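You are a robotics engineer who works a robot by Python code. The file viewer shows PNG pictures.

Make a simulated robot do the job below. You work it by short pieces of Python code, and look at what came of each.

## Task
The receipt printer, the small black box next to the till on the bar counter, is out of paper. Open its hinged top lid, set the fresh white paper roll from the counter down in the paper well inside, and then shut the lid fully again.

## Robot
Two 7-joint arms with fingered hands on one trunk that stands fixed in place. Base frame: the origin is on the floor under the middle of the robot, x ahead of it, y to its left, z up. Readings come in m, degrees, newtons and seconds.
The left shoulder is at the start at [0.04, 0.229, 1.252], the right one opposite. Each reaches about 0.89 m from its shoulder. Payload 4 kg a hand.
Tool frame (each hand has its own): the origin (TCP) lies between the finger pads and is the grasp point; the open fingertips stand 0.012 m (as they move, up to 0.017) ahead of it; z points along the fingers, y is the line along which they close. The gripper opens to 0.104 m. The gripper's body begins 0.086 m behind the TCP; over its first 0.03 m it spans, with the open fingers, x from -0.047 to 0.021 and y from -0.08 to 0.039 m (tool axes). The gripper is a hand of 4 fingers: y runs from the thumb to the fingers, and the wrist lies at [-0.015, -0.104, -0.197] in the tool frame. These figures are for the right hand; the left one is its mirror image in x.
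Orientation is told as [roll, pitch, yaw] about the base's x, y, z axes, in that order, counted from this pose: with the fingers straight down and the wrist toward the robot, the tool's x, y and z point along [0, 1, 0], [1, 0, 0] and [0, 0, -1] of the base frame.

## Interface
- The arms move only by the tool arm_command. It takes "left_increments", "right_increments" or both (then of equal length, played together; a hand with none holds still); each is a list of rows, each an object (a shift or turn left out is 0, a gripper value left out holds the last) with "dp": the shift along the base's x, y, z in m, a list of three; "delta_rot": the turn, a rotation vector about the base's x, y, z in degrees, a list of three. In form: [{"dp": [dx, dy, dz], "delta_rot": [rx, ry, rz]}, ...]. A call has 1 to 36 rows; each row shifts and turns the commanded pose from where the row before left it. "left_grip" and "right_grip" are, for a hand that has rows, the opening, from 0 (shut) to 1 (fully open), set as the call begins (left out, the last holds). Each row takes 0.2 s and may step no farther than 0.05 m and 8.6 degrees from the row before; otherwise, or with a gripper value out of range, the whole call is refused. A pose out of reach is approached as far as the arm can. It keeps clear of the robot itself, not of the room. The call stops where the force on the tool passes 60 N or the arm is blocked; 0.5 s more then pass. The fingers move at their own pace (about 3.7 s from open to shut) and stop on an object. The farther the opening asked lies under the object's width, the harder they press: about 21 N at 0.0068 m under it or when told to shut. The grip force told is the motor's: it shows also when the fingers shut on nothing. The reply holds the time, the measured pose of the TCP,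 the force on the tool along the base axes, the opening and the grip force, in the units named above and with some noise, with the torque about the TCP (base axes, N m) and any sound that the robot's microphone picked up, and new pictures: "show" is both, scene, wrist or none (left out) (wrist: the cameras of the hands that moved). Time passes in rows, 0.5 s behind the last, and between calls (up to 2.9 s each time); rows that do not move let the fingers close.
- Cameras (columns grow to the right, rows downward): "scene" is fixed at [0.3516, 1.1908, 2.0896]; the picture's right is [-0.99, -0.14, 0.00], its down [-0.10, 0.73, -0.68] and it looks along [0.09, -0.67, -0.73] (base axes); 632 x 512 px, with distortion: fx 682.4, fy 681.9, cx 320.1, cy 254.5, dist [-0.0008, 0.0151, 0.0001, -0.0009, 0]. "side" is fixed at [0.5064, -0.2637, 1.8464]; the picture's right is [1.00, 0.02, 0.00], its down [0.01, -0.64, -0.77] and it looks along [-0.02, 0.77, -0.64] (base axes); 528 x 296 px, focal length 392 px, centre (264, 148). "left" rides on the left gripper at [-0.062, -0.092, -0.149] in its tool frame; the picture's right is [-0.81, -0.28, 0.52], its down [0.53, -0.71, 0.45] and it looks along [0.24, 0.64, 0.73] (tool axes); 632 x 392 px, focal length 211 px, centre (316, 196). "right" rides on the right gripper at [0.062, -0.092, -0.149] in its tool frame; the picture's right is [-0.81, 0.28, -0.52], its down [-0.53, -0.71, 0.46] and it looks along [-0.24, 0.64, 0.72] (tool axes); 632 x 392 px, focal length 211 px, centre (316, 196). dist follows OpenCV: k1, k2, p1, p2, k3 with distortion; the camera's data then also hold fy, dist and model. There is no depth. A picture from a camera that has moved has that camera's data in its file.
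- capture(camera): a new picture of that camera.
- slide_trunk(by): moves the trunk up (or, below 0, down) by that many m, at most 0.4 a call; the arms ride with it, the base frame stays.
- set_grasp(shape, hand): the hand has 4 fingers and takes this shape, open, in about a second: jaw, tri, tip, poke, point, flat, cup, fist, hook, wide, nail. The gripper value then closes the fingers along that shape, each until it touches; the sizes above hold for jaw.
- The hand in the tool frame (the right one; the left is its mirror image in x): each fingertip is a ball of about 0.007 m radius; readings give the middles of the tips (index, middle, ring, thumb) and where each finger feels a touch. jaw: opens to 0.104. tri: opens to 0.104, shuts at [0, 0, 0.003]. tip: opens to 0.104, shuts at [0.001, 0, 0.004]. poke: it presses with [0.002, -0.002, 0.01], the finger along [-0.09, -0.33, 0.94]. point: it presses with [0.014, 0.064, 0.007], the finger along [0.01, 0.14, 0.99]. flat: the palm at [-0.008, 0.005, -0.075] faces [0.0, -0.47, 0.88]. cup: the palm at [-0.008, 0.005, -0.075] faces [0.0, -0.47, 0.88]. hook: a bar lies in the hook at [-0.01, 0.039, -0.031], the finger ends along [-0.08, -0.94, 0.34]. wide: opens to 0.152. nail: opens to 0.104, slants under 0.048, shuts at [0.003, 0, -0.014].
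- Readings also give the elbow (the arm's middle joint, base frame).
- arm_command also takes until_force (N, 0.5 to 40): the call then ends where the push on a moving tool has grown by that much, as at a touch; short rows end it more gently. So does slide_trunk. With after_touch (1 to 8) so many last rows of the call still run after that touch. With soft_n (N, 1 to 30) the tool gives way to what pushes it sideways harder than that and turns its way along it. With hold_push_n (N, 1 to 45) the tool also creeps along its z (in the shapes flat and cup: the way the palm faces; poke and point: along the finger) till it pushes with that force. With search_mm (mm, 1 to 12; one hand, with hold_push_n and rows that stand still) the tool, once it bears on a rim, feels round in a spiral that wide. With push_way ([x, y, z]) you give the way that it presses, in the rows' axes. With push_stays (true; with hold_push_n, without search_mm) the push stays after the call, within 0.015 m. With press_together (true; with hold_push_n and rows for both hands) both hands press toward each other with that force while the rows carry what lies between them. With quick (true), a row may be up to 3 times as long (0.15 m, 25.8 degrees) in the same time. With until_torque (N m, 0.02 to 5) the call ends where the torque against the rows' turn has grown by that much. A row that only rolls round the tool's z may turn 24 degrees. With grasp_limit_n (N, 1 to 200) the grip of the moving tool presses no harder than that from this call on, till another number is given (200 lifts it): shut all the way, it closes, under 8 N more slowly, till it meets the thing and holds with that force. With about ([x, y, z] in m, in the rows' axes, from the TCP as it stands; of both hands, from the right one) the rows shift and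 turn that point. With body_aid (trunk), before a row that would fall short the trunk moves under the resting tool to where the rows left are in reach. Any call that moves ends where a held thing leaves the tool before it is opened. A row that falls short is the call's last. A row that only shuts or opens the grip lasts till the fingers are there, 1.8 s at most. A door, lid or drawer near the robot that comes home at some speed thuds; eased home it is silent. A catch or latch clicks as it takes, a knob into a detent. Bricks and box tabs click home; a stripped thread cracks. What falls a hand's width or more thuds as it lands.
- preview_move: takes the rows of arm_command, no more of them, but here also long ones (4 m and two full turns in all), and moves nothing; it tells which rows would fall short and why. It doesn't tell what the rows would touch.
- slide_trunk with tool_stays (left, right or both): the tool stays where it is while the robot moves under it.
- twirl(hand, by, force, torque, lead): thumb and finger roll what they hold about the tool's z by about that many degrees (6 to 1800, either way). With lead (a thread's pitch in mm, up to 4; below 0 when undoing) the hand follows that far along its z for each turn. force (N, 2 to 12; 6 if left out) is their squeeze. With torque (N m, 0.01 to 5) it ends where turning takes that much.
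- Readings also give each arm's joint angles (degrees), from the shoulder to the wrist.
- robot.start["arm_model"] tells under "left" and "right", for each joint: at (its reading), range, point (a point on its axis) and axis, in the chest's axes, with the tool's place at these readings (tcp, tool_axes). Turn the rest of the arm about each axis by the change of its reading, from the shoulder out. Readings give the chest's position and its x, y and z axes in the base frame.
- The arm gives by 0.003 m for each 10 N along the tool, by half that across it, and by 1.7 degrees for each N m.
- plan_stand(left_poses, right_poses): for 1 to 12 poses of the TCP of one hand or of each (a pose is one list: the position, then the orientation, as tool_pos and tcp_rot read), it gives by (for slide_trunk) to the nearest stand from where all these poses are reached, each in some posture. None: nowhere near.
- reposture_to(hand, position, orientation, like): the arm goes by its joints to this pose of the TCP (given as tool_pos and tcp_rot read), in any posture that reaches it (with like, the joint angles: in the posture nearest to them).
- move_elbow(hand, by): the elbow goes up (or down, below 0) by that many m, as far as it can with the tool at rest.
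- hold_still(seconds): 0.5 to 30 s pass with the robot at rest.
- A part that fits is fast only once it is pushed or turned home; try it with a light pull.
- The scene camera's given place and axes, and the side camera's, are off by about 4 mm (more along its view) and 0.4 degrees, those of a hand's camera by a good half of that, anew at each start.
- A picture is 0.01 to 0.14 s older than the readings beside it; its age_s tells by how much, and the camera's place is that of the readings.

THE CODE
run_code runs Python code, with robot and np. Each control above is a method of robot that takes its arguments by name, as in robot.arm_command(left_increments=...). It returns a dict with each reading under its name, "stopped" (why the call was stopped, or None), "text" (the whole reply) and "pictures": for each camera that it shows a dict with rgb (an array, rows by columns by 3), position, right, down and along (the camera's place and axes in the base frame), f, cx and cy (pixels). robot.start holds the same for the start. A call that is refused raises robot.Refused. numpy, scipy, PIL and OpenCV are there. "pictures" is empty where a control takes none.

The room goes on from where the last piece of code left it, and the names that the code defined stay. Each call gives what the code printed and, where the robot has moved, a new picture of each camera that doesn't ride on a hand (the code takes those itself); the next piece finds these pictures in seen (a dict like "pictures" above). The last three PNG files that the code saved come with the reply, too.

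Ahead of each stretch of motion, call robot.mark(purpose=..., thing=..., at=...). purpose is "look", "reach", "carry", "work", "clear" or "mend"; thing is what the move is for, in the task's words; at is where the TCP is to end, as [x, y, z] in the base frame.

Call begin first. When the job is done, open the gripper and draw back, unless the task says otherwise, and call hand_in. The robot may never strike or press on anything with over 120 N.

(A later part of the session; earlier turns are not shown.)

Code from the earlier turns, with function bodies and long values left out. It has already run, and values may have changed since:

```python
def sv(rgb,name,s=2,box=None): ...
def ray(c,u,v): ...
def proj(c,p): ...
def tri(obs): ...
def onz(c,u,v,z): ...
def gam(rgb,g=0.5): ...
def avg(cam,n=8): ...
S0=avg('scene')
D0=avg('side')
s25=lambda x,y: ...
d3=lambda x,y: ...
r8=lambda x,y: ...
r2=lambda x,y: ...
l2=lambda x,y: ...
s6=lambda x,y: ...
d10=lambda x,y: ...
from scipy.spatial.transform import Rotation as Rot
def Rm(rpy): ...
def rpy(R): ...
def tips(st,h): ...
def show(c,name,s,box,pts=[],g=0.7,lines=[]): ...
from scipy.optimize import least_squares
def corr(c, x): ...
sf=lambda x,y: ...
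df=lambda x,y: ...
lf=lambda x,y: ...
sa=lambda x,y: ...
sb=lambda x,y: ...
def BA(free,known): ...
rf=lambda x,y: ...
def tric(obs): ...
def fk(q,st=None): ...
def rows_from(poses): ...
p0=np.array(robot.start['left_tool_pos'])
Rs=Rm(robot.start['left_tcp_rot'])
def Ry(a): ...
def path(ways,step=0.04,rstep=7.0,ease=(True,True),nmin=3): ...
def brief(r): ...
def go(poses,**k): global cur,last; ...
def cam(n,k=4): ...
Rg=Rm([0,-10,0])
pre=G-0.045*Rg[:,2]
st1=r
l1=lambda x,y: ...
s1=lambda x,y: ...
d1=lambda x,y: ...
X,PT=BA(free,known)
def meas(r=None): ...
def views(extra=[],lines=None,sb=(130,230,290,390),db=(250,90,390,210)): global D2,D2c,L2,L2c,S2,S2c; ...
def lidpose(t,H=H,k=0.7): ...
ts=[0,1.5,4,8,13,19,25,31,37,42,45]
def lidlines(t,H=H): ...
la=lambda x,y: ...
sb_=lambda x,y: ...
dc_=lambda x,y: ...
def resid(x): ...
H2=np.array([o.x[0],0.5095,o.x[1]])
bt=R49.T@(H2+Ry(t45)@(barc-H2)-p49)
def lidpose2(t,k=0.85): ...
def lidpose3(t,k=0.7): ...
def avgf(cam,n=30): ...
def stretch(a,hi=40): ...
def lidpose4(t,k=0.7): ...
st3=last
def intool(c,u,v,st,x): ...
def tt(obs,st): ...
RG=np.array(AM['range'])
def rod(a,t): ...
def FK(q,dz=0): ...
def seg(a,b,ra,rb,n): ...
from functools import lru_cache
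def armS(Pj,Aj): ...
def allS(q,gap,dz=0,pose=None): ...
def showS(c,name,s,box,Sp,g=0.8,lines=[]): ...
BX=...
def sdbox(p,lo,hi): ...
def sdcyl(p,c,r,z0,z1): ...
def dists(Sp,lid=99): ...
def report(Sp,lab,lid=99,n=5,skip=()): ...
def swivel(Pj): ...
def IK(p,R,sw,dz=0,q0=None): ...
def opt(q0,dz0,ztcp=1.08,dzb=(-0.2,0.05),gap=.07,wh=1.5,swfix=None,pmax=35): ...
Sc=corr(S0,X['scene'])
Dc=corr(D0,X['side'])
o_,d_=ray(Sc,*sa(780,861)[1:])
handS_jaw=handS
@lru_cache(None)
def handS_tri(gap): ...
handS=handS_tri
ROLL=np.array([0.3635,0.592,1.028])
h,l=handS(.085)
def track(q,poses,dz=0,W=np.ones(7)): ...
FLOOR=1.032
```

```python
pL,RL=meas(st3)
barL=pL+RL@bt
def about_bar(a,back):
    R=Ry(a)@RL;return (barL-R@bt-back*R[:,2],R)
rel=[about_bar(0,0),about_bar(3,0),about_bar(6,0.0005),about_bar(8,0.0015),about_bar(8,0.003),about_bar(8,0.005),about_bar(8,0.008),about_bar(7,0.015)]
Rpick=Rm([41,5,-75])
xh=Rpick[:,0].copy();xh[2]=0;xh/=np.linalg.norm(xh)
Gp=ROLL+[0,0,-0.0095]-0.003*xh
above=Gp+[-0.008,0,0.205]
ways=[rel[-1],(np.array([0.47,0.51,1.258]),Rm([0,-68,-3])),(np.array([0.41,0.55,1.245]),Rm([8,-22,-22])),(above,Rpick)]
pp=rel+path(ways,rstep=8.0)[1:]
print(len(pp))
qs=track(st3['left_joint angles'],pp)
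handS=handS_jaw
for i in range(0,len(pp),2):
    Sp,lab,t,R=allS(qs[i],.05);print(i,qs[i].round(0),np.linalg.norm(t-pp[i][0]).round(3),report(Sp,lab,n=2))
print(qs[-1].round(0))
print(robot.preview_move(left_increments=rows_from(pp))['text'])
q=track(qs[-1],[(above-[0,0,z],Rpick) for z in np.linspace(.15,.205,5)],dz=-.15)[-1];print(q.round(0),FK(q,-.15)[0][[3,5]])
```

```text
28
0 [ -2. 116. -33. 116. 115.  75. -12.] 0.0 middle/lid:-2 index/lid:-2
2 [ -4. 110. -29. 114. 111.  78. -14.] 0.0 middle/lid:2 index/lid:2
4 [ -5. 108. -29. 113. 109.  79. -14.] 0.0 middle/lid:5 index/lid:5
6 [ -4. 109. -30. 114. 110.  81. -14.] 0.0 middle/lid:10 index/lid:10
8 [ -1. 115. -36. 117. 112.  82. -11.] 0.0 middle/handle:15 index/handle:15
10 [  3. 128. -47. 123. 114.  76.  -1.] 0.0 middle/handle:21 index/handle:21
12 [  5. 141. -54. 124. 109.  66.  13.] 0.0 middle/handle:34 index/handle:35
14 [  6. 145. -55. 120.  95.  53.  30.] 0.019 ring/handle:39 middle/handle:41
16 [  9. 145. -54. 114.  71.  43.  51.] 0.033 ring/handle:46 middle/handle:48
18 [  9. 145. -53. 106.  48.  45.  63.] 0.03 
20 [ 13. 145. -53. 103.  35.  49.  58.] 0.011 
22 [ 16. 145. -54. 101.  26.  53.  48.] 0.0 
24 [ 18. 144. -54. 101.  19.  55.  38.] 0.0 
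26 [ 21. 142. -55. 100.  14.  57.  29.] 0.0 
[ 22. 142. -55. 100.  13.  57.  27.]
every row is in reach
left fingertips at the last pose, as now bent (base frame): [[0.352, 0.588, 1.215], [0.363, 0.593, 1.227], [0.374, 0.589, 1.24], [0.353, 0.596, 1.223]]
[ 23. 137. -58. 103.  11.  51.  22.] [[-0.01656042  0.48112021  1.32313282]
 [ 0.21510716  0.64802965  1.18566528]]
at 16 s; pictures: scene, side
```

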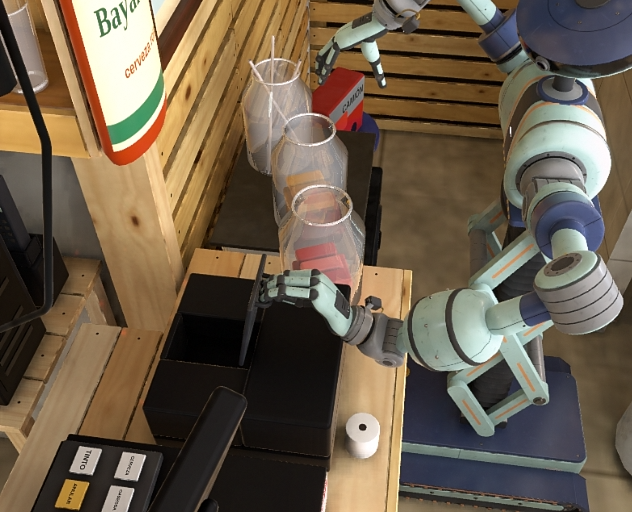

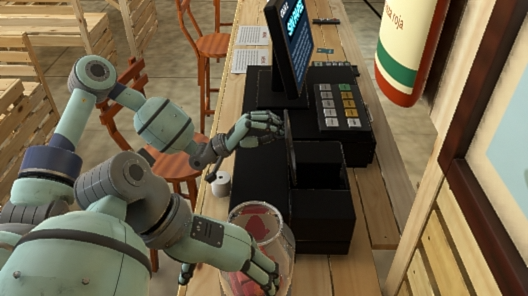

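```python
def IK(p,R,sw,dz=0,q0=None):
    q0=np.array(st1['left_joint angles'] if q0 is None else q0,float)
    def f(q):
        Pj,Aj,t,Rt=FK(q,dz)
        return np.r_[(t-p)*1000,Rot.from_matrix(Rt@R.T).as_rotvec()*200,(swivel(Pj)-sw)*.1]
    o=least_squares(f,np.clip(q0,RG[:,0]+2.1,RG[:,1]-2.1),bounds=(RG[:,0]+2,RG[:,1]-2),max_nfev=60)
    return o.x,np.linalg.norm(o.fun[:6]),sw+o.fun[6]*10
def track(q,poses,dz=0,lam=0.03,wr=0.3,its=25):
    q=np.array(q,float);out=[];w=np.r_[1,1,1,wr,wr,wr]
    dzs=np.broadcast_to(dz,len(poses))
    for (p,R),z in zip(poses,dzs):
        for it in range(its):
            Pj,Aj,t,Rt=FK(q,z);e=np.r_[p-t,Rot.from_matrix(R@Rt.T).as_rotvec()]*w
            if np.linalg.norm(e)<2e-4: break
            J=np.vstack([np.cross(Aj,t-Pj).T,Aj.T])*w[:,None]
            d=np.degrees(J.T@np.linalg.solve(J@J.T+lam**2*np.eye(6),e))
            lim=((q+d>RG[:,1]-2)|(q+d<RG[:,0]+2))
            if lim.any():
                J[:,lim]=0;d=np.degrees(J.T@np.linalg.solve(J@J.T+lam**2*np.eye(6),e))
            q=np.clip(q+d,RG[:,0]+2,RG[:,1]-2)
        out.append(q.copy())
    return out
for lam in(.003,.02,.05,.1):
    for wr in(.15,.4,1):
        print(lam,wr,track([-51.4,128.1,34.6,65.5,121.2,-32.4,-1.1],[lidpose(t) for t in ts],lam=lam,wr=wr)[-1].round(0))
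for ya in(-62,-75):
  for sw in(60,75,90,105,120):
    for q0 in([0,110,0,105,130,-50,-100],):
        q,e,s=IK(above,Rm([41,5,ya]),sw,0,q0);print(ya,sw,q.round(0),round(e,1),round(s))
```

```text
0.003 0.15 [-24. 103.  25.  98.  49. -17.  53.]
0.003 0.4 [-25. 102.  27.  98.  50. -17.  52.]
0.003 1 [-25. 102.  27.  98.  50. -17.  52.]
0.02 0.15 [-25. 102.  26.  98.  50. -17.  52.]
0.02 0.4 [-24. 103.  25.  98.  49. -17.  54.]
0.02 1 [-24. 103.  25.  98.  49. -17.  54.]
0.05 0.15 [-25. 102.  28.  98.  51. -17.  51.]
0.05 0.4 [-18. 139. -16.  98. 123.  25.  15.]
0.05 1 [-19. 140. -17.  98. 122.  26.  17.]
0.1 0.15 [-16. 112.   8.  93.  82.  -4.  30.]
0.1 0.4 [-18. 138. -15.  98. 123.  24.  13.]
0.1 1 [-18. 139. -16.  98. 123.  25.  15.]
-62 60 [  42.  135.  -53.  108.  162.  -45. -118.] 0.0 63
-62 75 [  53.  130.  -53.  108.  147.  -49. -106.] 0.0 75
-62 90 [ 69. 123. -57. 108. 132. -57. -94.] 0.0 90
-62 105 [ 89. 117. -65. 108. 120. -68. -86.] 0.0 105
-62 120 [115. 114. -78. 108. 110. -79. -80.] 0.0 120
-75 60 [  44.  130.  -52.  100.  162.  -58. -128.] 0.0 68
-75 75 [  50.  127.  -52.  100.  155.  -60. -122.] 0.0 75
-75 90 [  67.  120.  -56.  100.  141.  -67. -110.] 0.0 90
-75 105 [  88.  115.  -64.  100.  129.  -75. -102.] 0.0 105
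-75 120 [115. 111. -79. 100. 118. -85. -95.] 0.0 120
at 16 s; pictures: none, as the robot has not moved
```

```python
Rpick=Rm([41,5,-64])
xh=Rpick[:,0].copy();xh[2]=0;xh/=np.linalg.norm(xh)
Gp=ROLL+[0,0,-0.0095]-0.003*xh
above=Gp+[-0.015,0,0.205]
qa=track(st3['left_joint angles'],rel,lam=.05,wr=.5)[-1]
qb,e,s=IK(above,Rpick,82,0,[60,125,-55,108,140,-55,-100])
jl=[FK(qa+(qb-qa)*a)[2:] for a in np.linspace(0,1,9)]
for p,R in jl: print(p.round(3),rpy(R).round(0))
Rplace=Rm([41,9,15]);Pplace=np.array([.630,.524,1.082])
def carry(Gp=Gp):
    return path([(Gp,Rpick),(Gp+[-.004,0,.08],Rpick),(np.array([.365,.56,1.2]),Rm([41,6,-52])),(np.array([.44,.43,1.26]),Rm([41,8,-15])),(np.array([.54,.375,1.27]),Rm([41,9,8])),(np.array([.635,.42,1.24]),Rplace),(np.array([.635,.51,1.19]),Rplace)],rstep=8)
cands={}
for i,(mid,rr) in enumerate([([.46,.52,1.265],[0,-50,-10]),([.46,.52,1.265],[20,-45,-30]),([.46,.52,1.265],[35,-40,-45]),([.46,.52,1.265],[50,-30,-55]),([.46,.52,1.265],[60,-25,-60]),([.46,.55,1.265],[45,-35,-35]),([.46,.55,1.265],[25,-40,-15])]):
    pp=rel+path([rel[-1],(np.array(mid),Rm(rr)),(above,Rpick)],rstep=8)[1:];cands[i]=pp
    for lam,wr in((.05,.4),(.05,1),(.1,.5)):
        qs=track(st3['left_joint angles'],pp,lam=lam,wr=wr)
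        print(i,len(pp),qs[-1].round(0),'maxstep',np.abs(np.diff(qs,axis=0)).max().round(0),'err',max(np.linalg.norm(FK(q)[2]-p[0]) for q,p in zip(qs,pp)).round(3),'sw',round(swivel(FK(qs[-1])[0])))
```

```text
[0.52  0.5   1.264] [ 180.  -88. -179.]
[0.543 0.523 1.257] [ 52. -75. -45.]
[0.549 0.549 1.249] [ 52. -60. -39.]
[0.54  0.575 1.241] [ 53. -44. -36.]
[0.518 0.595 1.234] [ 53. -30. -36.]
[0.485 0.608 1.229] [ 51. -18. -38.]
[0.444 0.611 1.225] [ 49.  -7. -43.]
[0.397 0.605 1.223] [ 45.   1. -52.]
[0.346 0.591 1.223] [ 41.   5. -64.]
0 25 [ 26. 145. -56. 107.  11.  46.  35.] maxstep 16.0 err 0.0 sw 43
0 25 [ 26. 145. -56. 107.  11.  46.  35.] maxstep 16.0 err 0.0 sw 42
0 25 [ 26. 145. -56. 107.  11.  46.  35.] maxstep 15.0 err 0.0 sw 43
1 24 [ 26. 145. -56. 107.  11.  46.  35.] maxstep 13.0 err 0.0 sw 42
1 24 [ 26. 145. -56. 107.  11.  46.  35.] maxstep 13.0 err 0.0 sw 43
1 24 [ 26. 145. -56. 107.  11.  46.  35.] maxstep 13.0 err 0.0 sw 43
2 23 [ 26. 145. -56. 107.  11.  46.  35.] maxstep 12.0 err 0.0 sw 43
2 23 [ 26. 145. -56. 107.  11.  46.  35.] maxstep 12.0 err 0.0 sw 43
2 23 [ 26. 145. -56. 107.  11.  46.  35.] maxstep 12.0 err 0.0 sw 43
3 23 [ 26. 145. -56. 107.  11.  46.  35.] maxstep 15.0 err 0.0 sw 43
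3 23 [ 26. 145. -56. 107.  11.  46.  35.] maxstep 15.0 err 0.0 sw 43
3 23 [ 26. 145. -56. 107.  11.  46.  35.] maxstep 15.0 err 0.0 sw 43
4 23 [ 26. 145. -56. 107.  11.  46.  35.] maxstep 19.0 err 0.0 sw 43
4 23 [ 26. 145. -56. 107.  11.  46.  35.] maxstep 19.0 err 0.0 sw 43
4 23 [ 26. 145. -56. 107.  11.  46.  35.] maxstep 19.0 err 0.0 sw 43
5 24 [ 26. 145. -56. 107.  11.  46.  35.] maxstep 22.0 err 0.0 sw 43
5 24 [ 26. 145. -56. 107.  11.  46.  35.] maxstep 22.0 err 0.0 sw 43
5 24 [ 26. 145. -56. 107.  11.  46.  35.] maxstep 22.0 err 0.0 sw 43
6 25 [ 26. 145. -56. 107.  11.  46.  35.] maxstep 20.0 err 0.0 sw 43
6 25 [ 26. 145. -56. 107.  11.  46.  35.] maxstep 20.0 err 0.0 sw 43
6 25 [ 26. 145. -56. 107.  11.  46.  35.] maxstep 20.0 err 0.0 sw 43
at 16 s; pictures: none, as the robot has not moved
```

```python
rel=[about_bar(0,0),about_bar(3,0),about_bar(6,0.0005),about_bar(8,0.001),about_bar(8,0.002),about_bar(8,0.004),about_bar(8,0.007),about_bar(7,0.014),about_bar(4,0.024),about_bar(0,0.034),about_bar(-3,0.04)]
robot.mark(purpose='clear',thing='printer lid handle',at=rel[-1][0].tolist())
r=go(rel,left_grip=0.6)
views(lines=lidlines(99,H2),sb=(150,220,330,390),db=(220,80,370,210))
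```

```text
stopped: None
time_s: 18.7
left_tool_pos: [0.4933, 0.5028, 1.2674]
left_tcp_rot: [0.6, -82.7, -0.3]
left_force: [-0.1, -0.9, -0.3]
left_wrist_torque: [0.0, -0.03, 0.02]
left_finger_gap: 0.0611
left_finger_force: 0.2
left_shape: jaw
left_fingertips: [[-0.0069, 0.0382, 0.0042], [0.0106, 0.038, 0.0045], [0.0284, 0.0387, 0.0004], [0.0001, -0.0391, 0.0032]]
left_joint angles: [2.6, 123.9, -43.8, 122.6, 115.4, 80.3, -7.4]
left_elbow: [0.0535, 0.5234, 1.4271]
left joints allow a turn about the tool's z of: [170.0, -60.0]
trunk travel left (down, up): [-0.456, 0.051]
chest position: [0.0167, -0.0, 1.2506]
chest axes: [[0.9999, 0.0, -0.0132], [0.0, 1.0, 0.0001], [0.0132, -0.0001, 0.9999]]
at 19 s; pictures: scene, side, a.png, b.png, c.png
```

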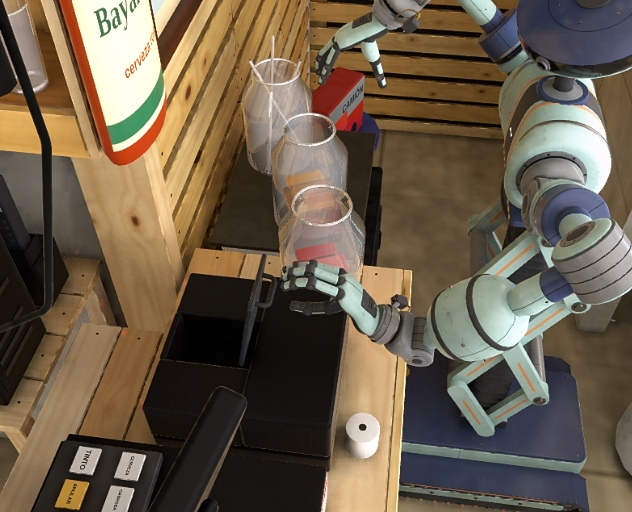

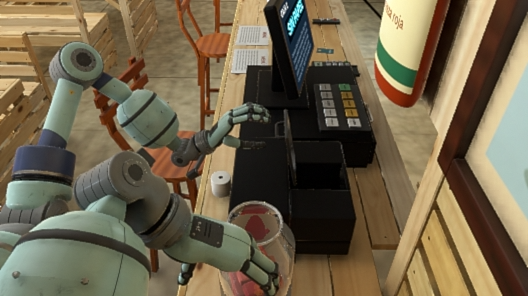

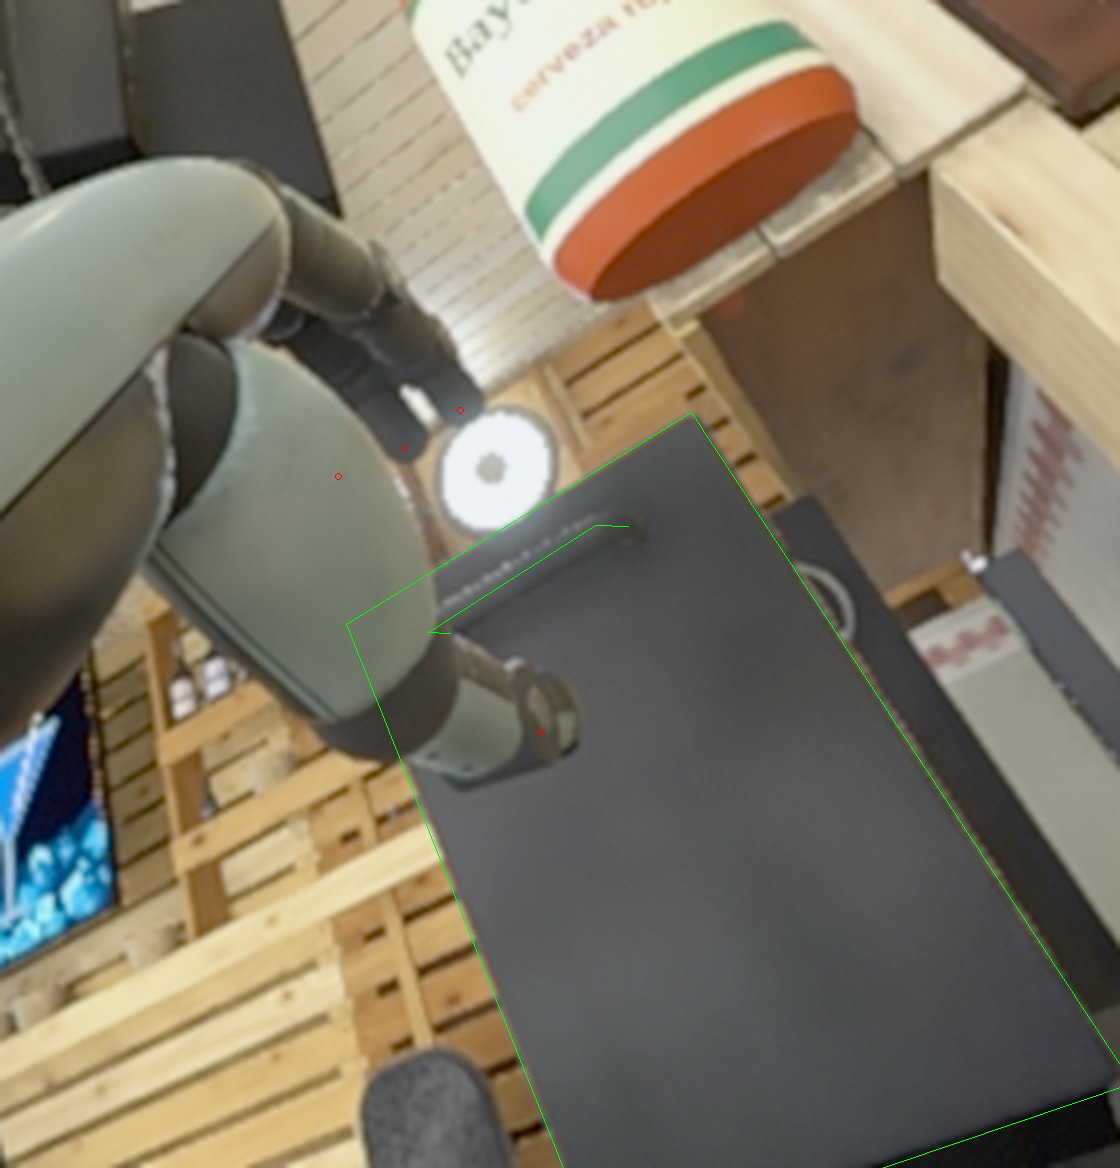

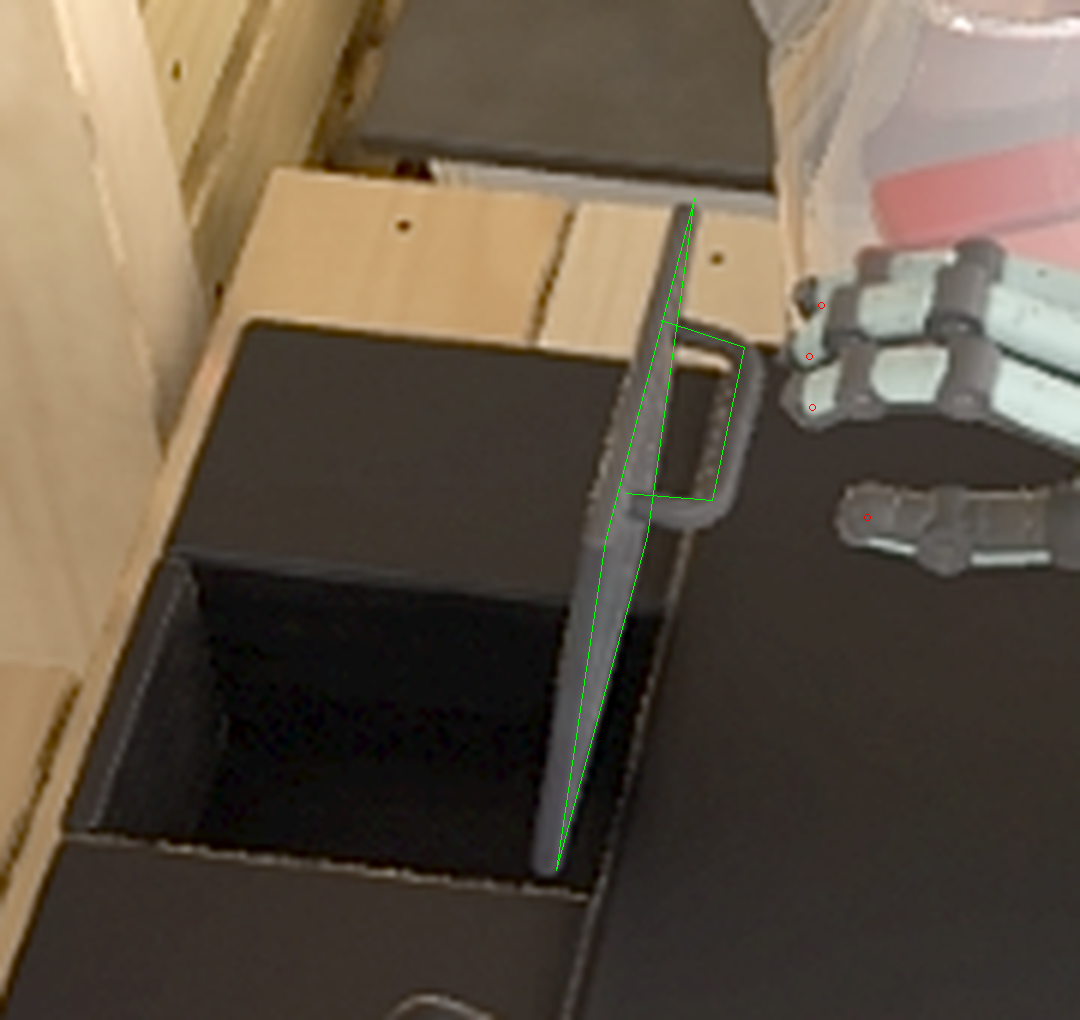

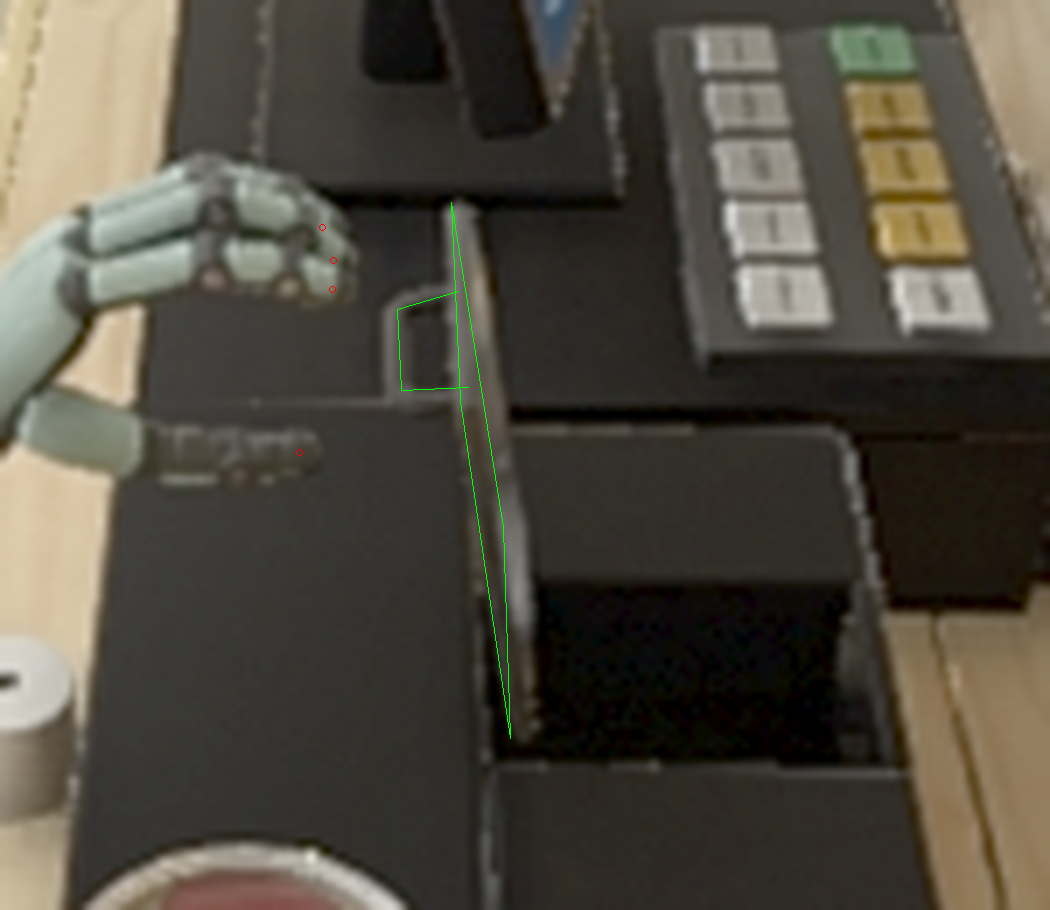

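```python
st4=last;S4,D4,L4=S2,D2,L2
Rpick=Rm([41,5,-68])
xh=Rpick[:,0].copy();xh[2]=0;xh/=np.linalg.norm(xh)
Gp=ROLL+[0,0,-0.0095]-0.003*xh
above=Gp+[-0.02,-0.005,0.2]
pp=path([meas(),(above,Rpick)],rstep=8)
qs=track(last['left_joint angles'],pp,lam=.05,wr=.5)
mins=[dists(allS(q,.1)[0])[1].min() for q in qs];print(np.round(mins,3),qs[-1].round(0))
pv=robot.preview_move(left_increments=rows_from(pp));print(pv['text'])
if min(mins)>0.008 and 'every row is in reach' in pv['text']:
    robot.mark(purpose='reach',thing='paper roll',at=Gp.tolist())
    r=go(pp,left_grip=1.0)
    last=robot.set_grasp(shape='tri',hand='left');brief(last)
    views(sb=(320,250,520,470),db=(100,60,260,210))
    handS=handS_tri
    for z in(0,-.05,-.1,-.15):
        Sp,lab,_,_=allS(last['left_joint angles'],.104,z);print(report(Sp,lab))
```

```text
[0.044 0.044 0.043 0.043 0.046 0.051 0.057 0.065 0.073 0.082 0.093 0.097
 0.091 0.088 0.088] [ 25. 145. -57. 107.  13.  50.  30.]
every row is in reach
left fingertips at the last pose, as now bent (base frame): [[0.353, 0.55, 1.208], [0.366, 0.554, 1.22], [0.376, 0.555, 1.234], [0.328, 0.622, 1.22]]
stopped: None
time_s: 22.0
left_tool_pos: [0.34, 0.5849, 1.2185]
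left_tcp_rot: [41.1, 5.2, -67.8]
left_force: [-0.2, -0.4, 0.2]
left_wrist_torque: [-0.02, 0.01, -0.01]
left_finger_gap: 0.1041
left_finger_force: 0.1
left_shape: jaw
left_fingertips: [[-0.0057, 0.0585, 0.0028], [0.0113, 0.0588, 0.004], [0.0283, 0.0598, 0.0], [0.0001, -0.0607, 0.0014]]
left_joint angles: [20.0, 147.9, -58.8, 107.4, 21.0, 50.6, 23.1]
left_elbow: [-0.0397, 0.4325, 1.5176]
left joints allow a turn about the tool's z of: [230.0, -180.0]
trunk travel left (down, up): [-0.456, 0.051]
chest position: [0.0169, 0.0001, 1.251]
chest axes: [[0.9999, 0.0, -0.0134], [0.0, 1.0, 0.0], [0.0134, 0.0, 0.9999]]
stopped: None
time_s: 22.9
left_tool_pos: [0.3397, 0.5847, 1.2183]
left_tcp_rot: [41.0, 5.0, -67.9]
left_force: [0.3, -0.5, 0.6]
left_wrist_torque: [-0.01, -0.04, -0.01]
left_finger_gap: 0.1029
left_finger_force: 0.1
left_shape: tri
left_fingertips: [[-0.0086, 0.0574, 0.0047], [0.0095, 0.0591, 0.0039], [0.0255, -0.0066, -0.0531], [0.0001, -0.0607, 0.0014]]
left_joint angles: [19.9, 147.9, -58.8, 107.5, 21.1, 50.7, 23.1]
left_elbow: [-0.0397, 0.4325, 1.5176]
trunk travel left (down, up): [-0.456, 0.051]
chest position: [0.0168, 0.0001, 1.2509]
chest axes: [[0.9999, 0.0, -0.0132], [0.0, 1.0, -0.0001], [0.0132, 0.0001, 0.9999]]

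middle/rear:48 index/rear:54
middle/rear:34 index/rear:48
middle/rear:34 index/rear:48 ring/rear:58
at 23 s; pictures: scene, side, a.png, b.png, c.png
```

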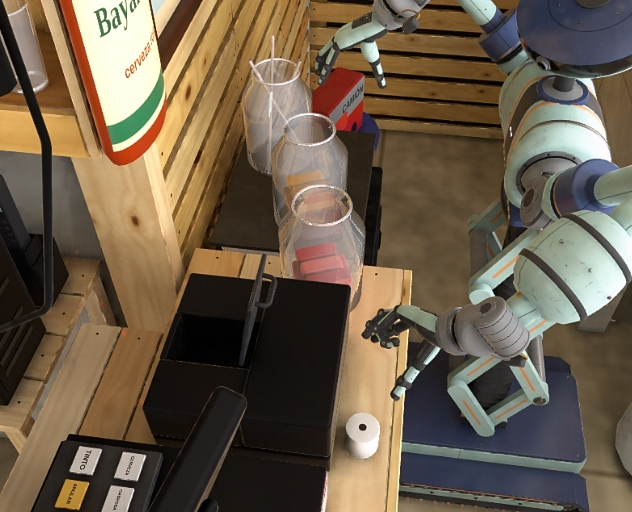

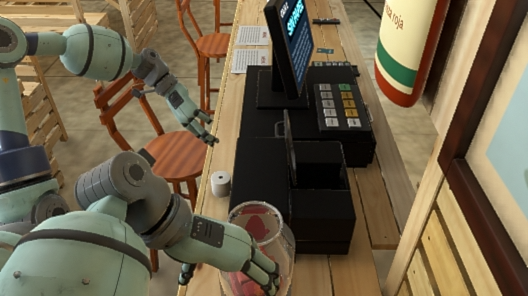

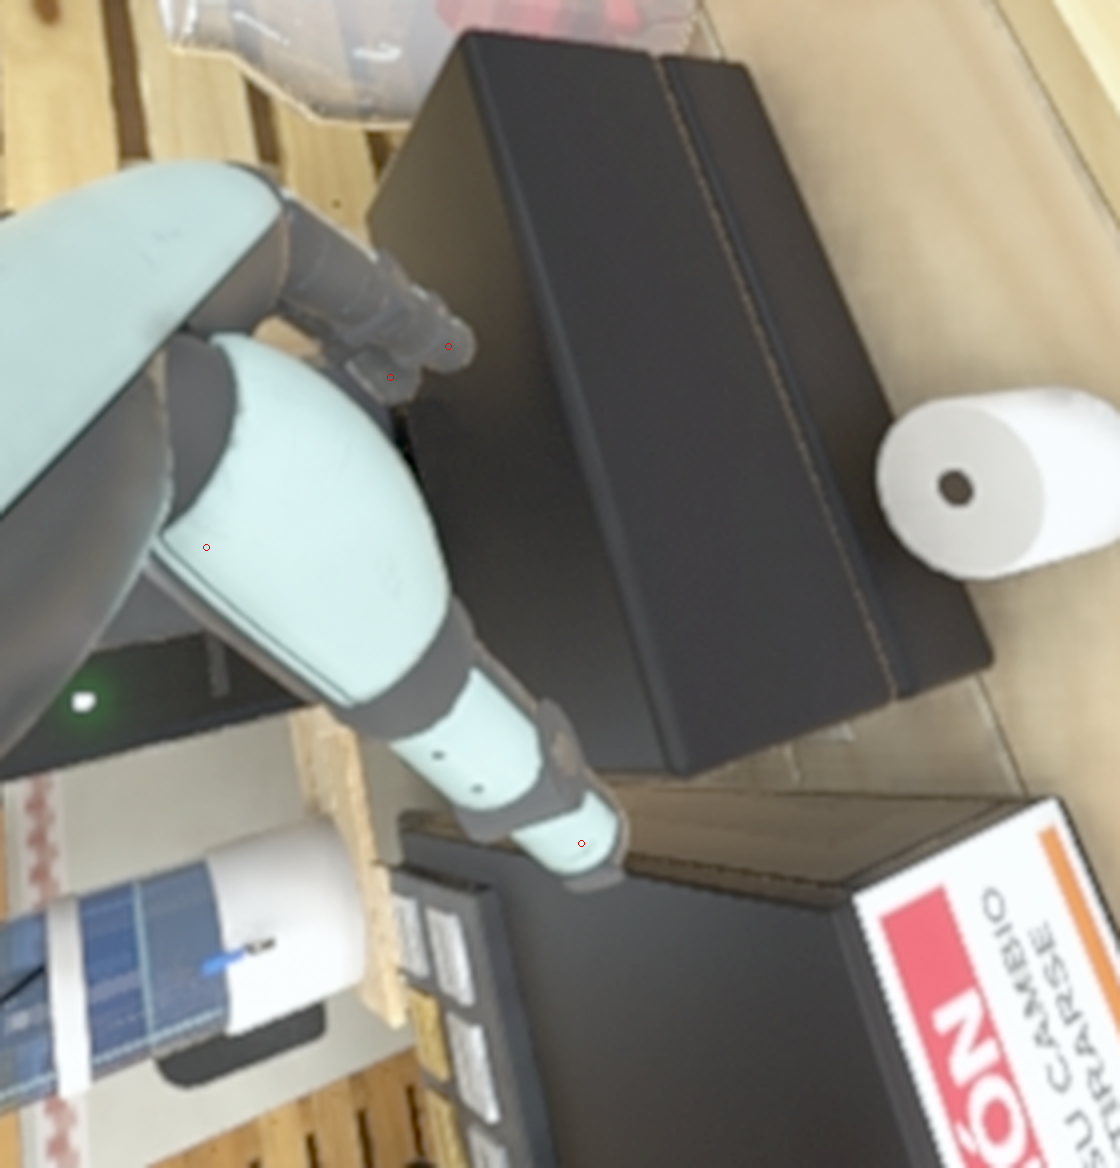

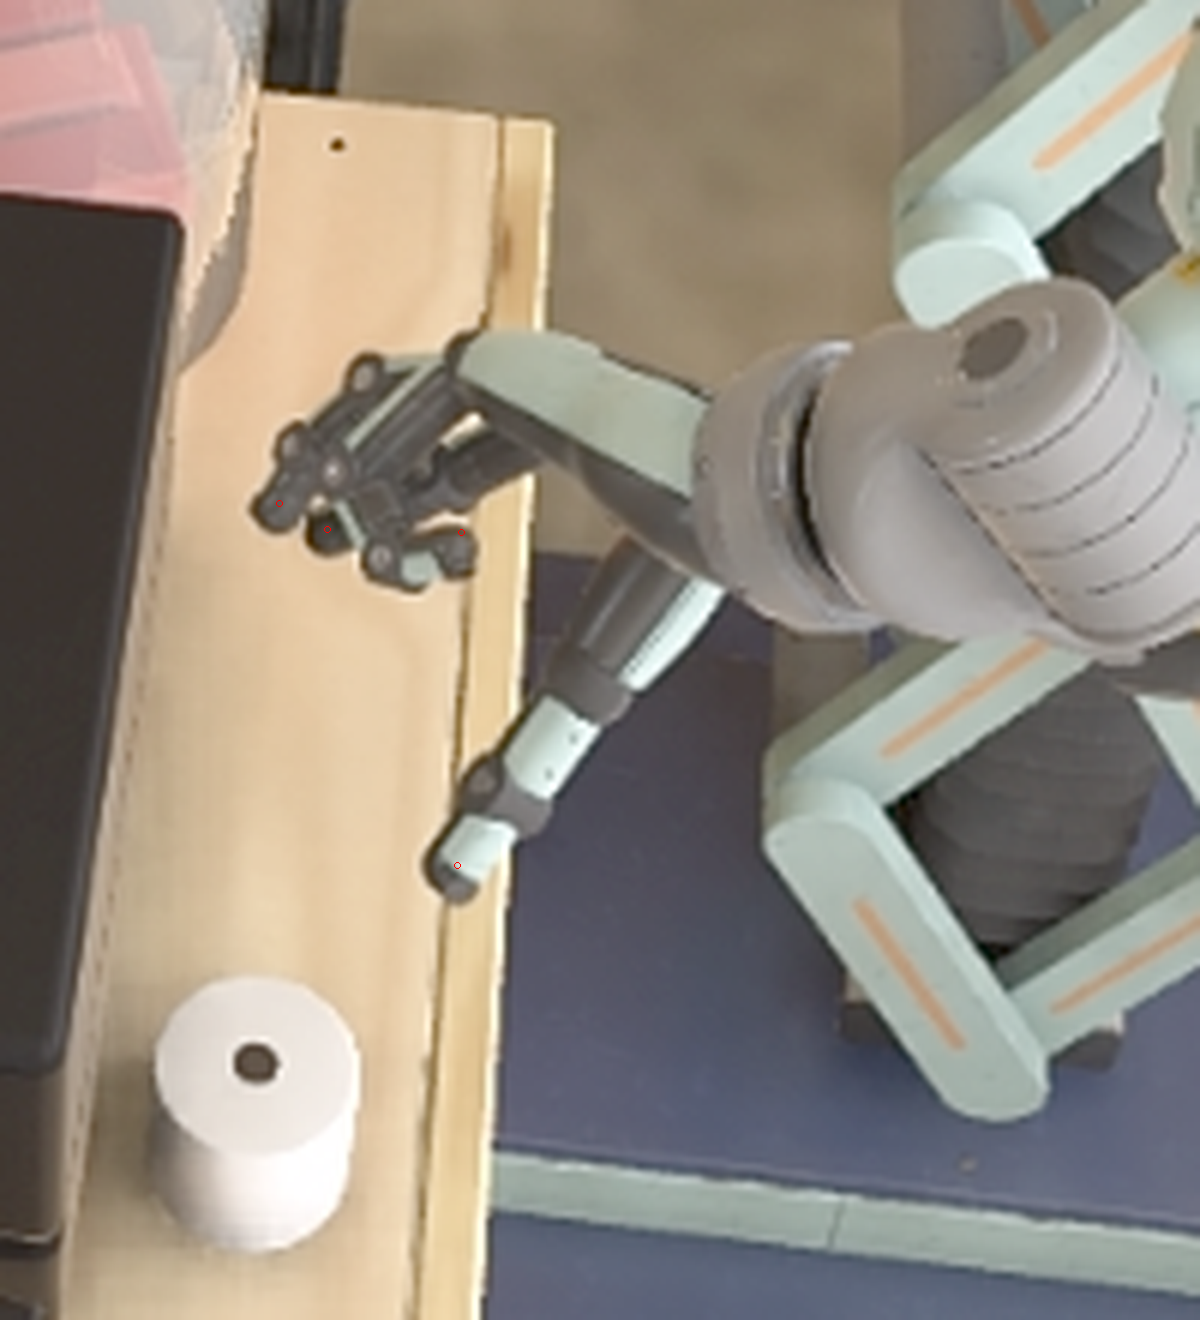

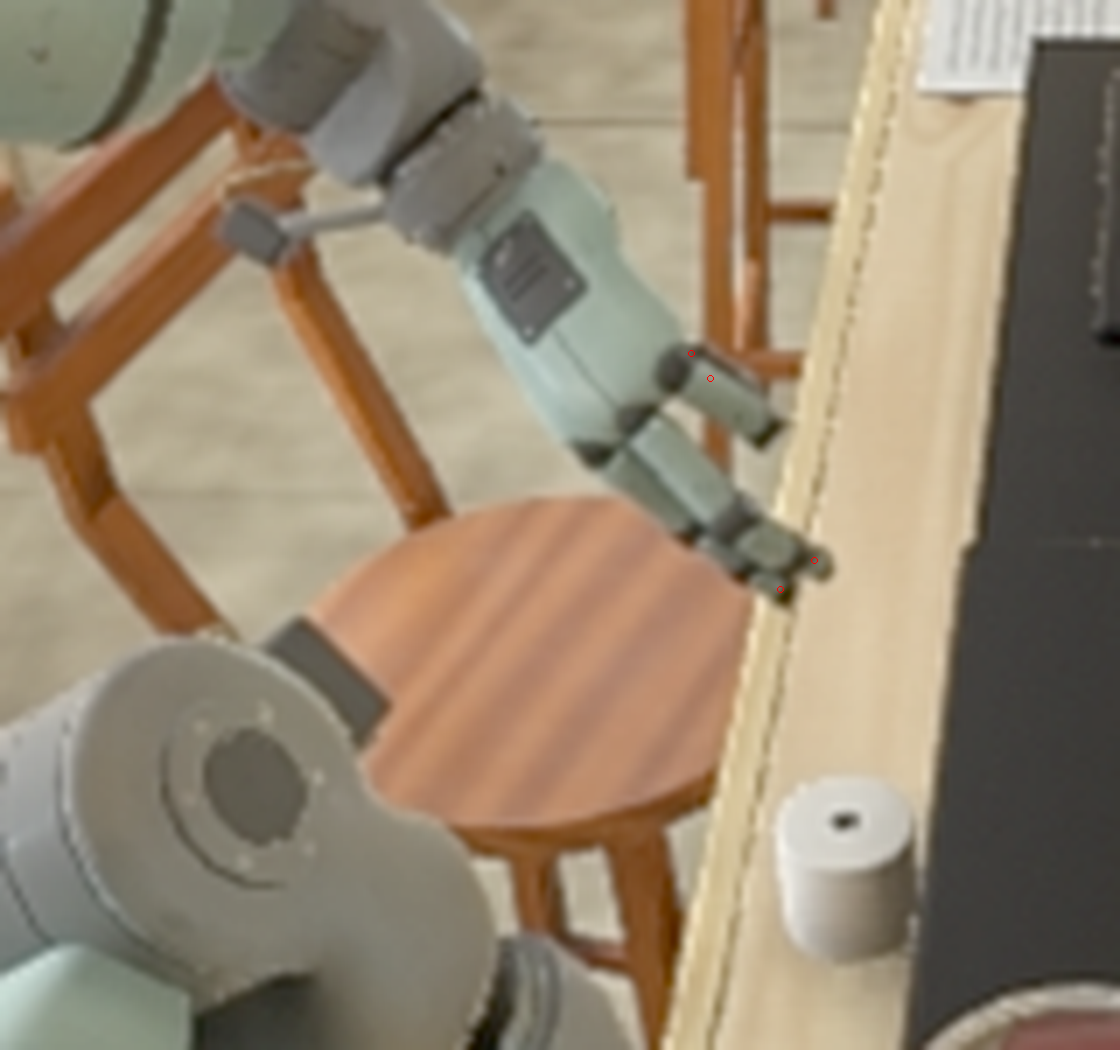

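```python
st5=last;S5,D5,L5=S2,D2,L2
last=robot.slide_trunk(by=-0.15,tool_stays='right');print(last['stopped']);print(last['text'])
views(sb=(320,300,520,500),db=(110,90,260,220))
circ=lambda c,r=.0295:[c+r*np.array([np.cos(a),np.sin(a),0]) for a in np.linspace(0,2*np.pi,40)]
show(L2c,'a.png',3,(200,40,600,392),list(tips(last,'left'))+[ROLL],0.8,[circ(ROLL),circ(ROLL-[0,0,.057])])
```

```text
None
time_s: 25.5
left_tool_pos: [0.3386, 0.5861, 1.0689]
left_tcp_rot: [41.0, 5.0, -67.9]
left_force: [0.7, 0.2, 0.2]
left_wrist_torque: [0.0, -0.02, 0.02]
left_finger_gap: 0.1029
left_finger_force: 0.2
left_shape: tri
left_fingertips: [[-0.0086, 0.0574, 0.0047], [0.0095, 0.0591, 0.0039], [0.0248, -0.0071, -0.0553], [0.0001, -0.0607, 0.0014]]
left_joint angles: [19.9, 147.8, -58.4, 107.3, 20.8, 50.7, 23.6]
left_elbow: [-0.0407, 0.4357, 1.368]
right_tool_pos: [0.4515, 0.0419, 1.3609]
right_tcp_rot: [-0.1, 0.1, -0.1]
right_force: [0.8, -0.4, 0.6]
right_wrist_torque: [0.02, -0.03, -0.02]
right_finger_gap: 0.1036
right_finger_force: 0.1
right_shape: jaw
right_fingertips: [[0.0061, 0.0581, 0.0025], [-0.0107, 0.0593, 0.0035], [-0.0273, 0.0591, 0.0009], [-0.0002, -0.0592, 0.0017]]
right_joint angles: [142.3, 2.8, -78.7, 60.1, -83.0, 107.6, -120.3]
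right_elbow: [0.2469, -0.2151, 1.3775]
trunk travel left (down, up): [-0.306, 0.201]
chest position: [0.0147, 0.0005, 1.0991]
chest axes: [[0.9999, 0.0, -0.0133], [0.0, 1.0, -0.0002], [0.0133, 0.0002, 0.9999]]
at 26 s; pictures: scene, side, b.png, c.png, a.png
```

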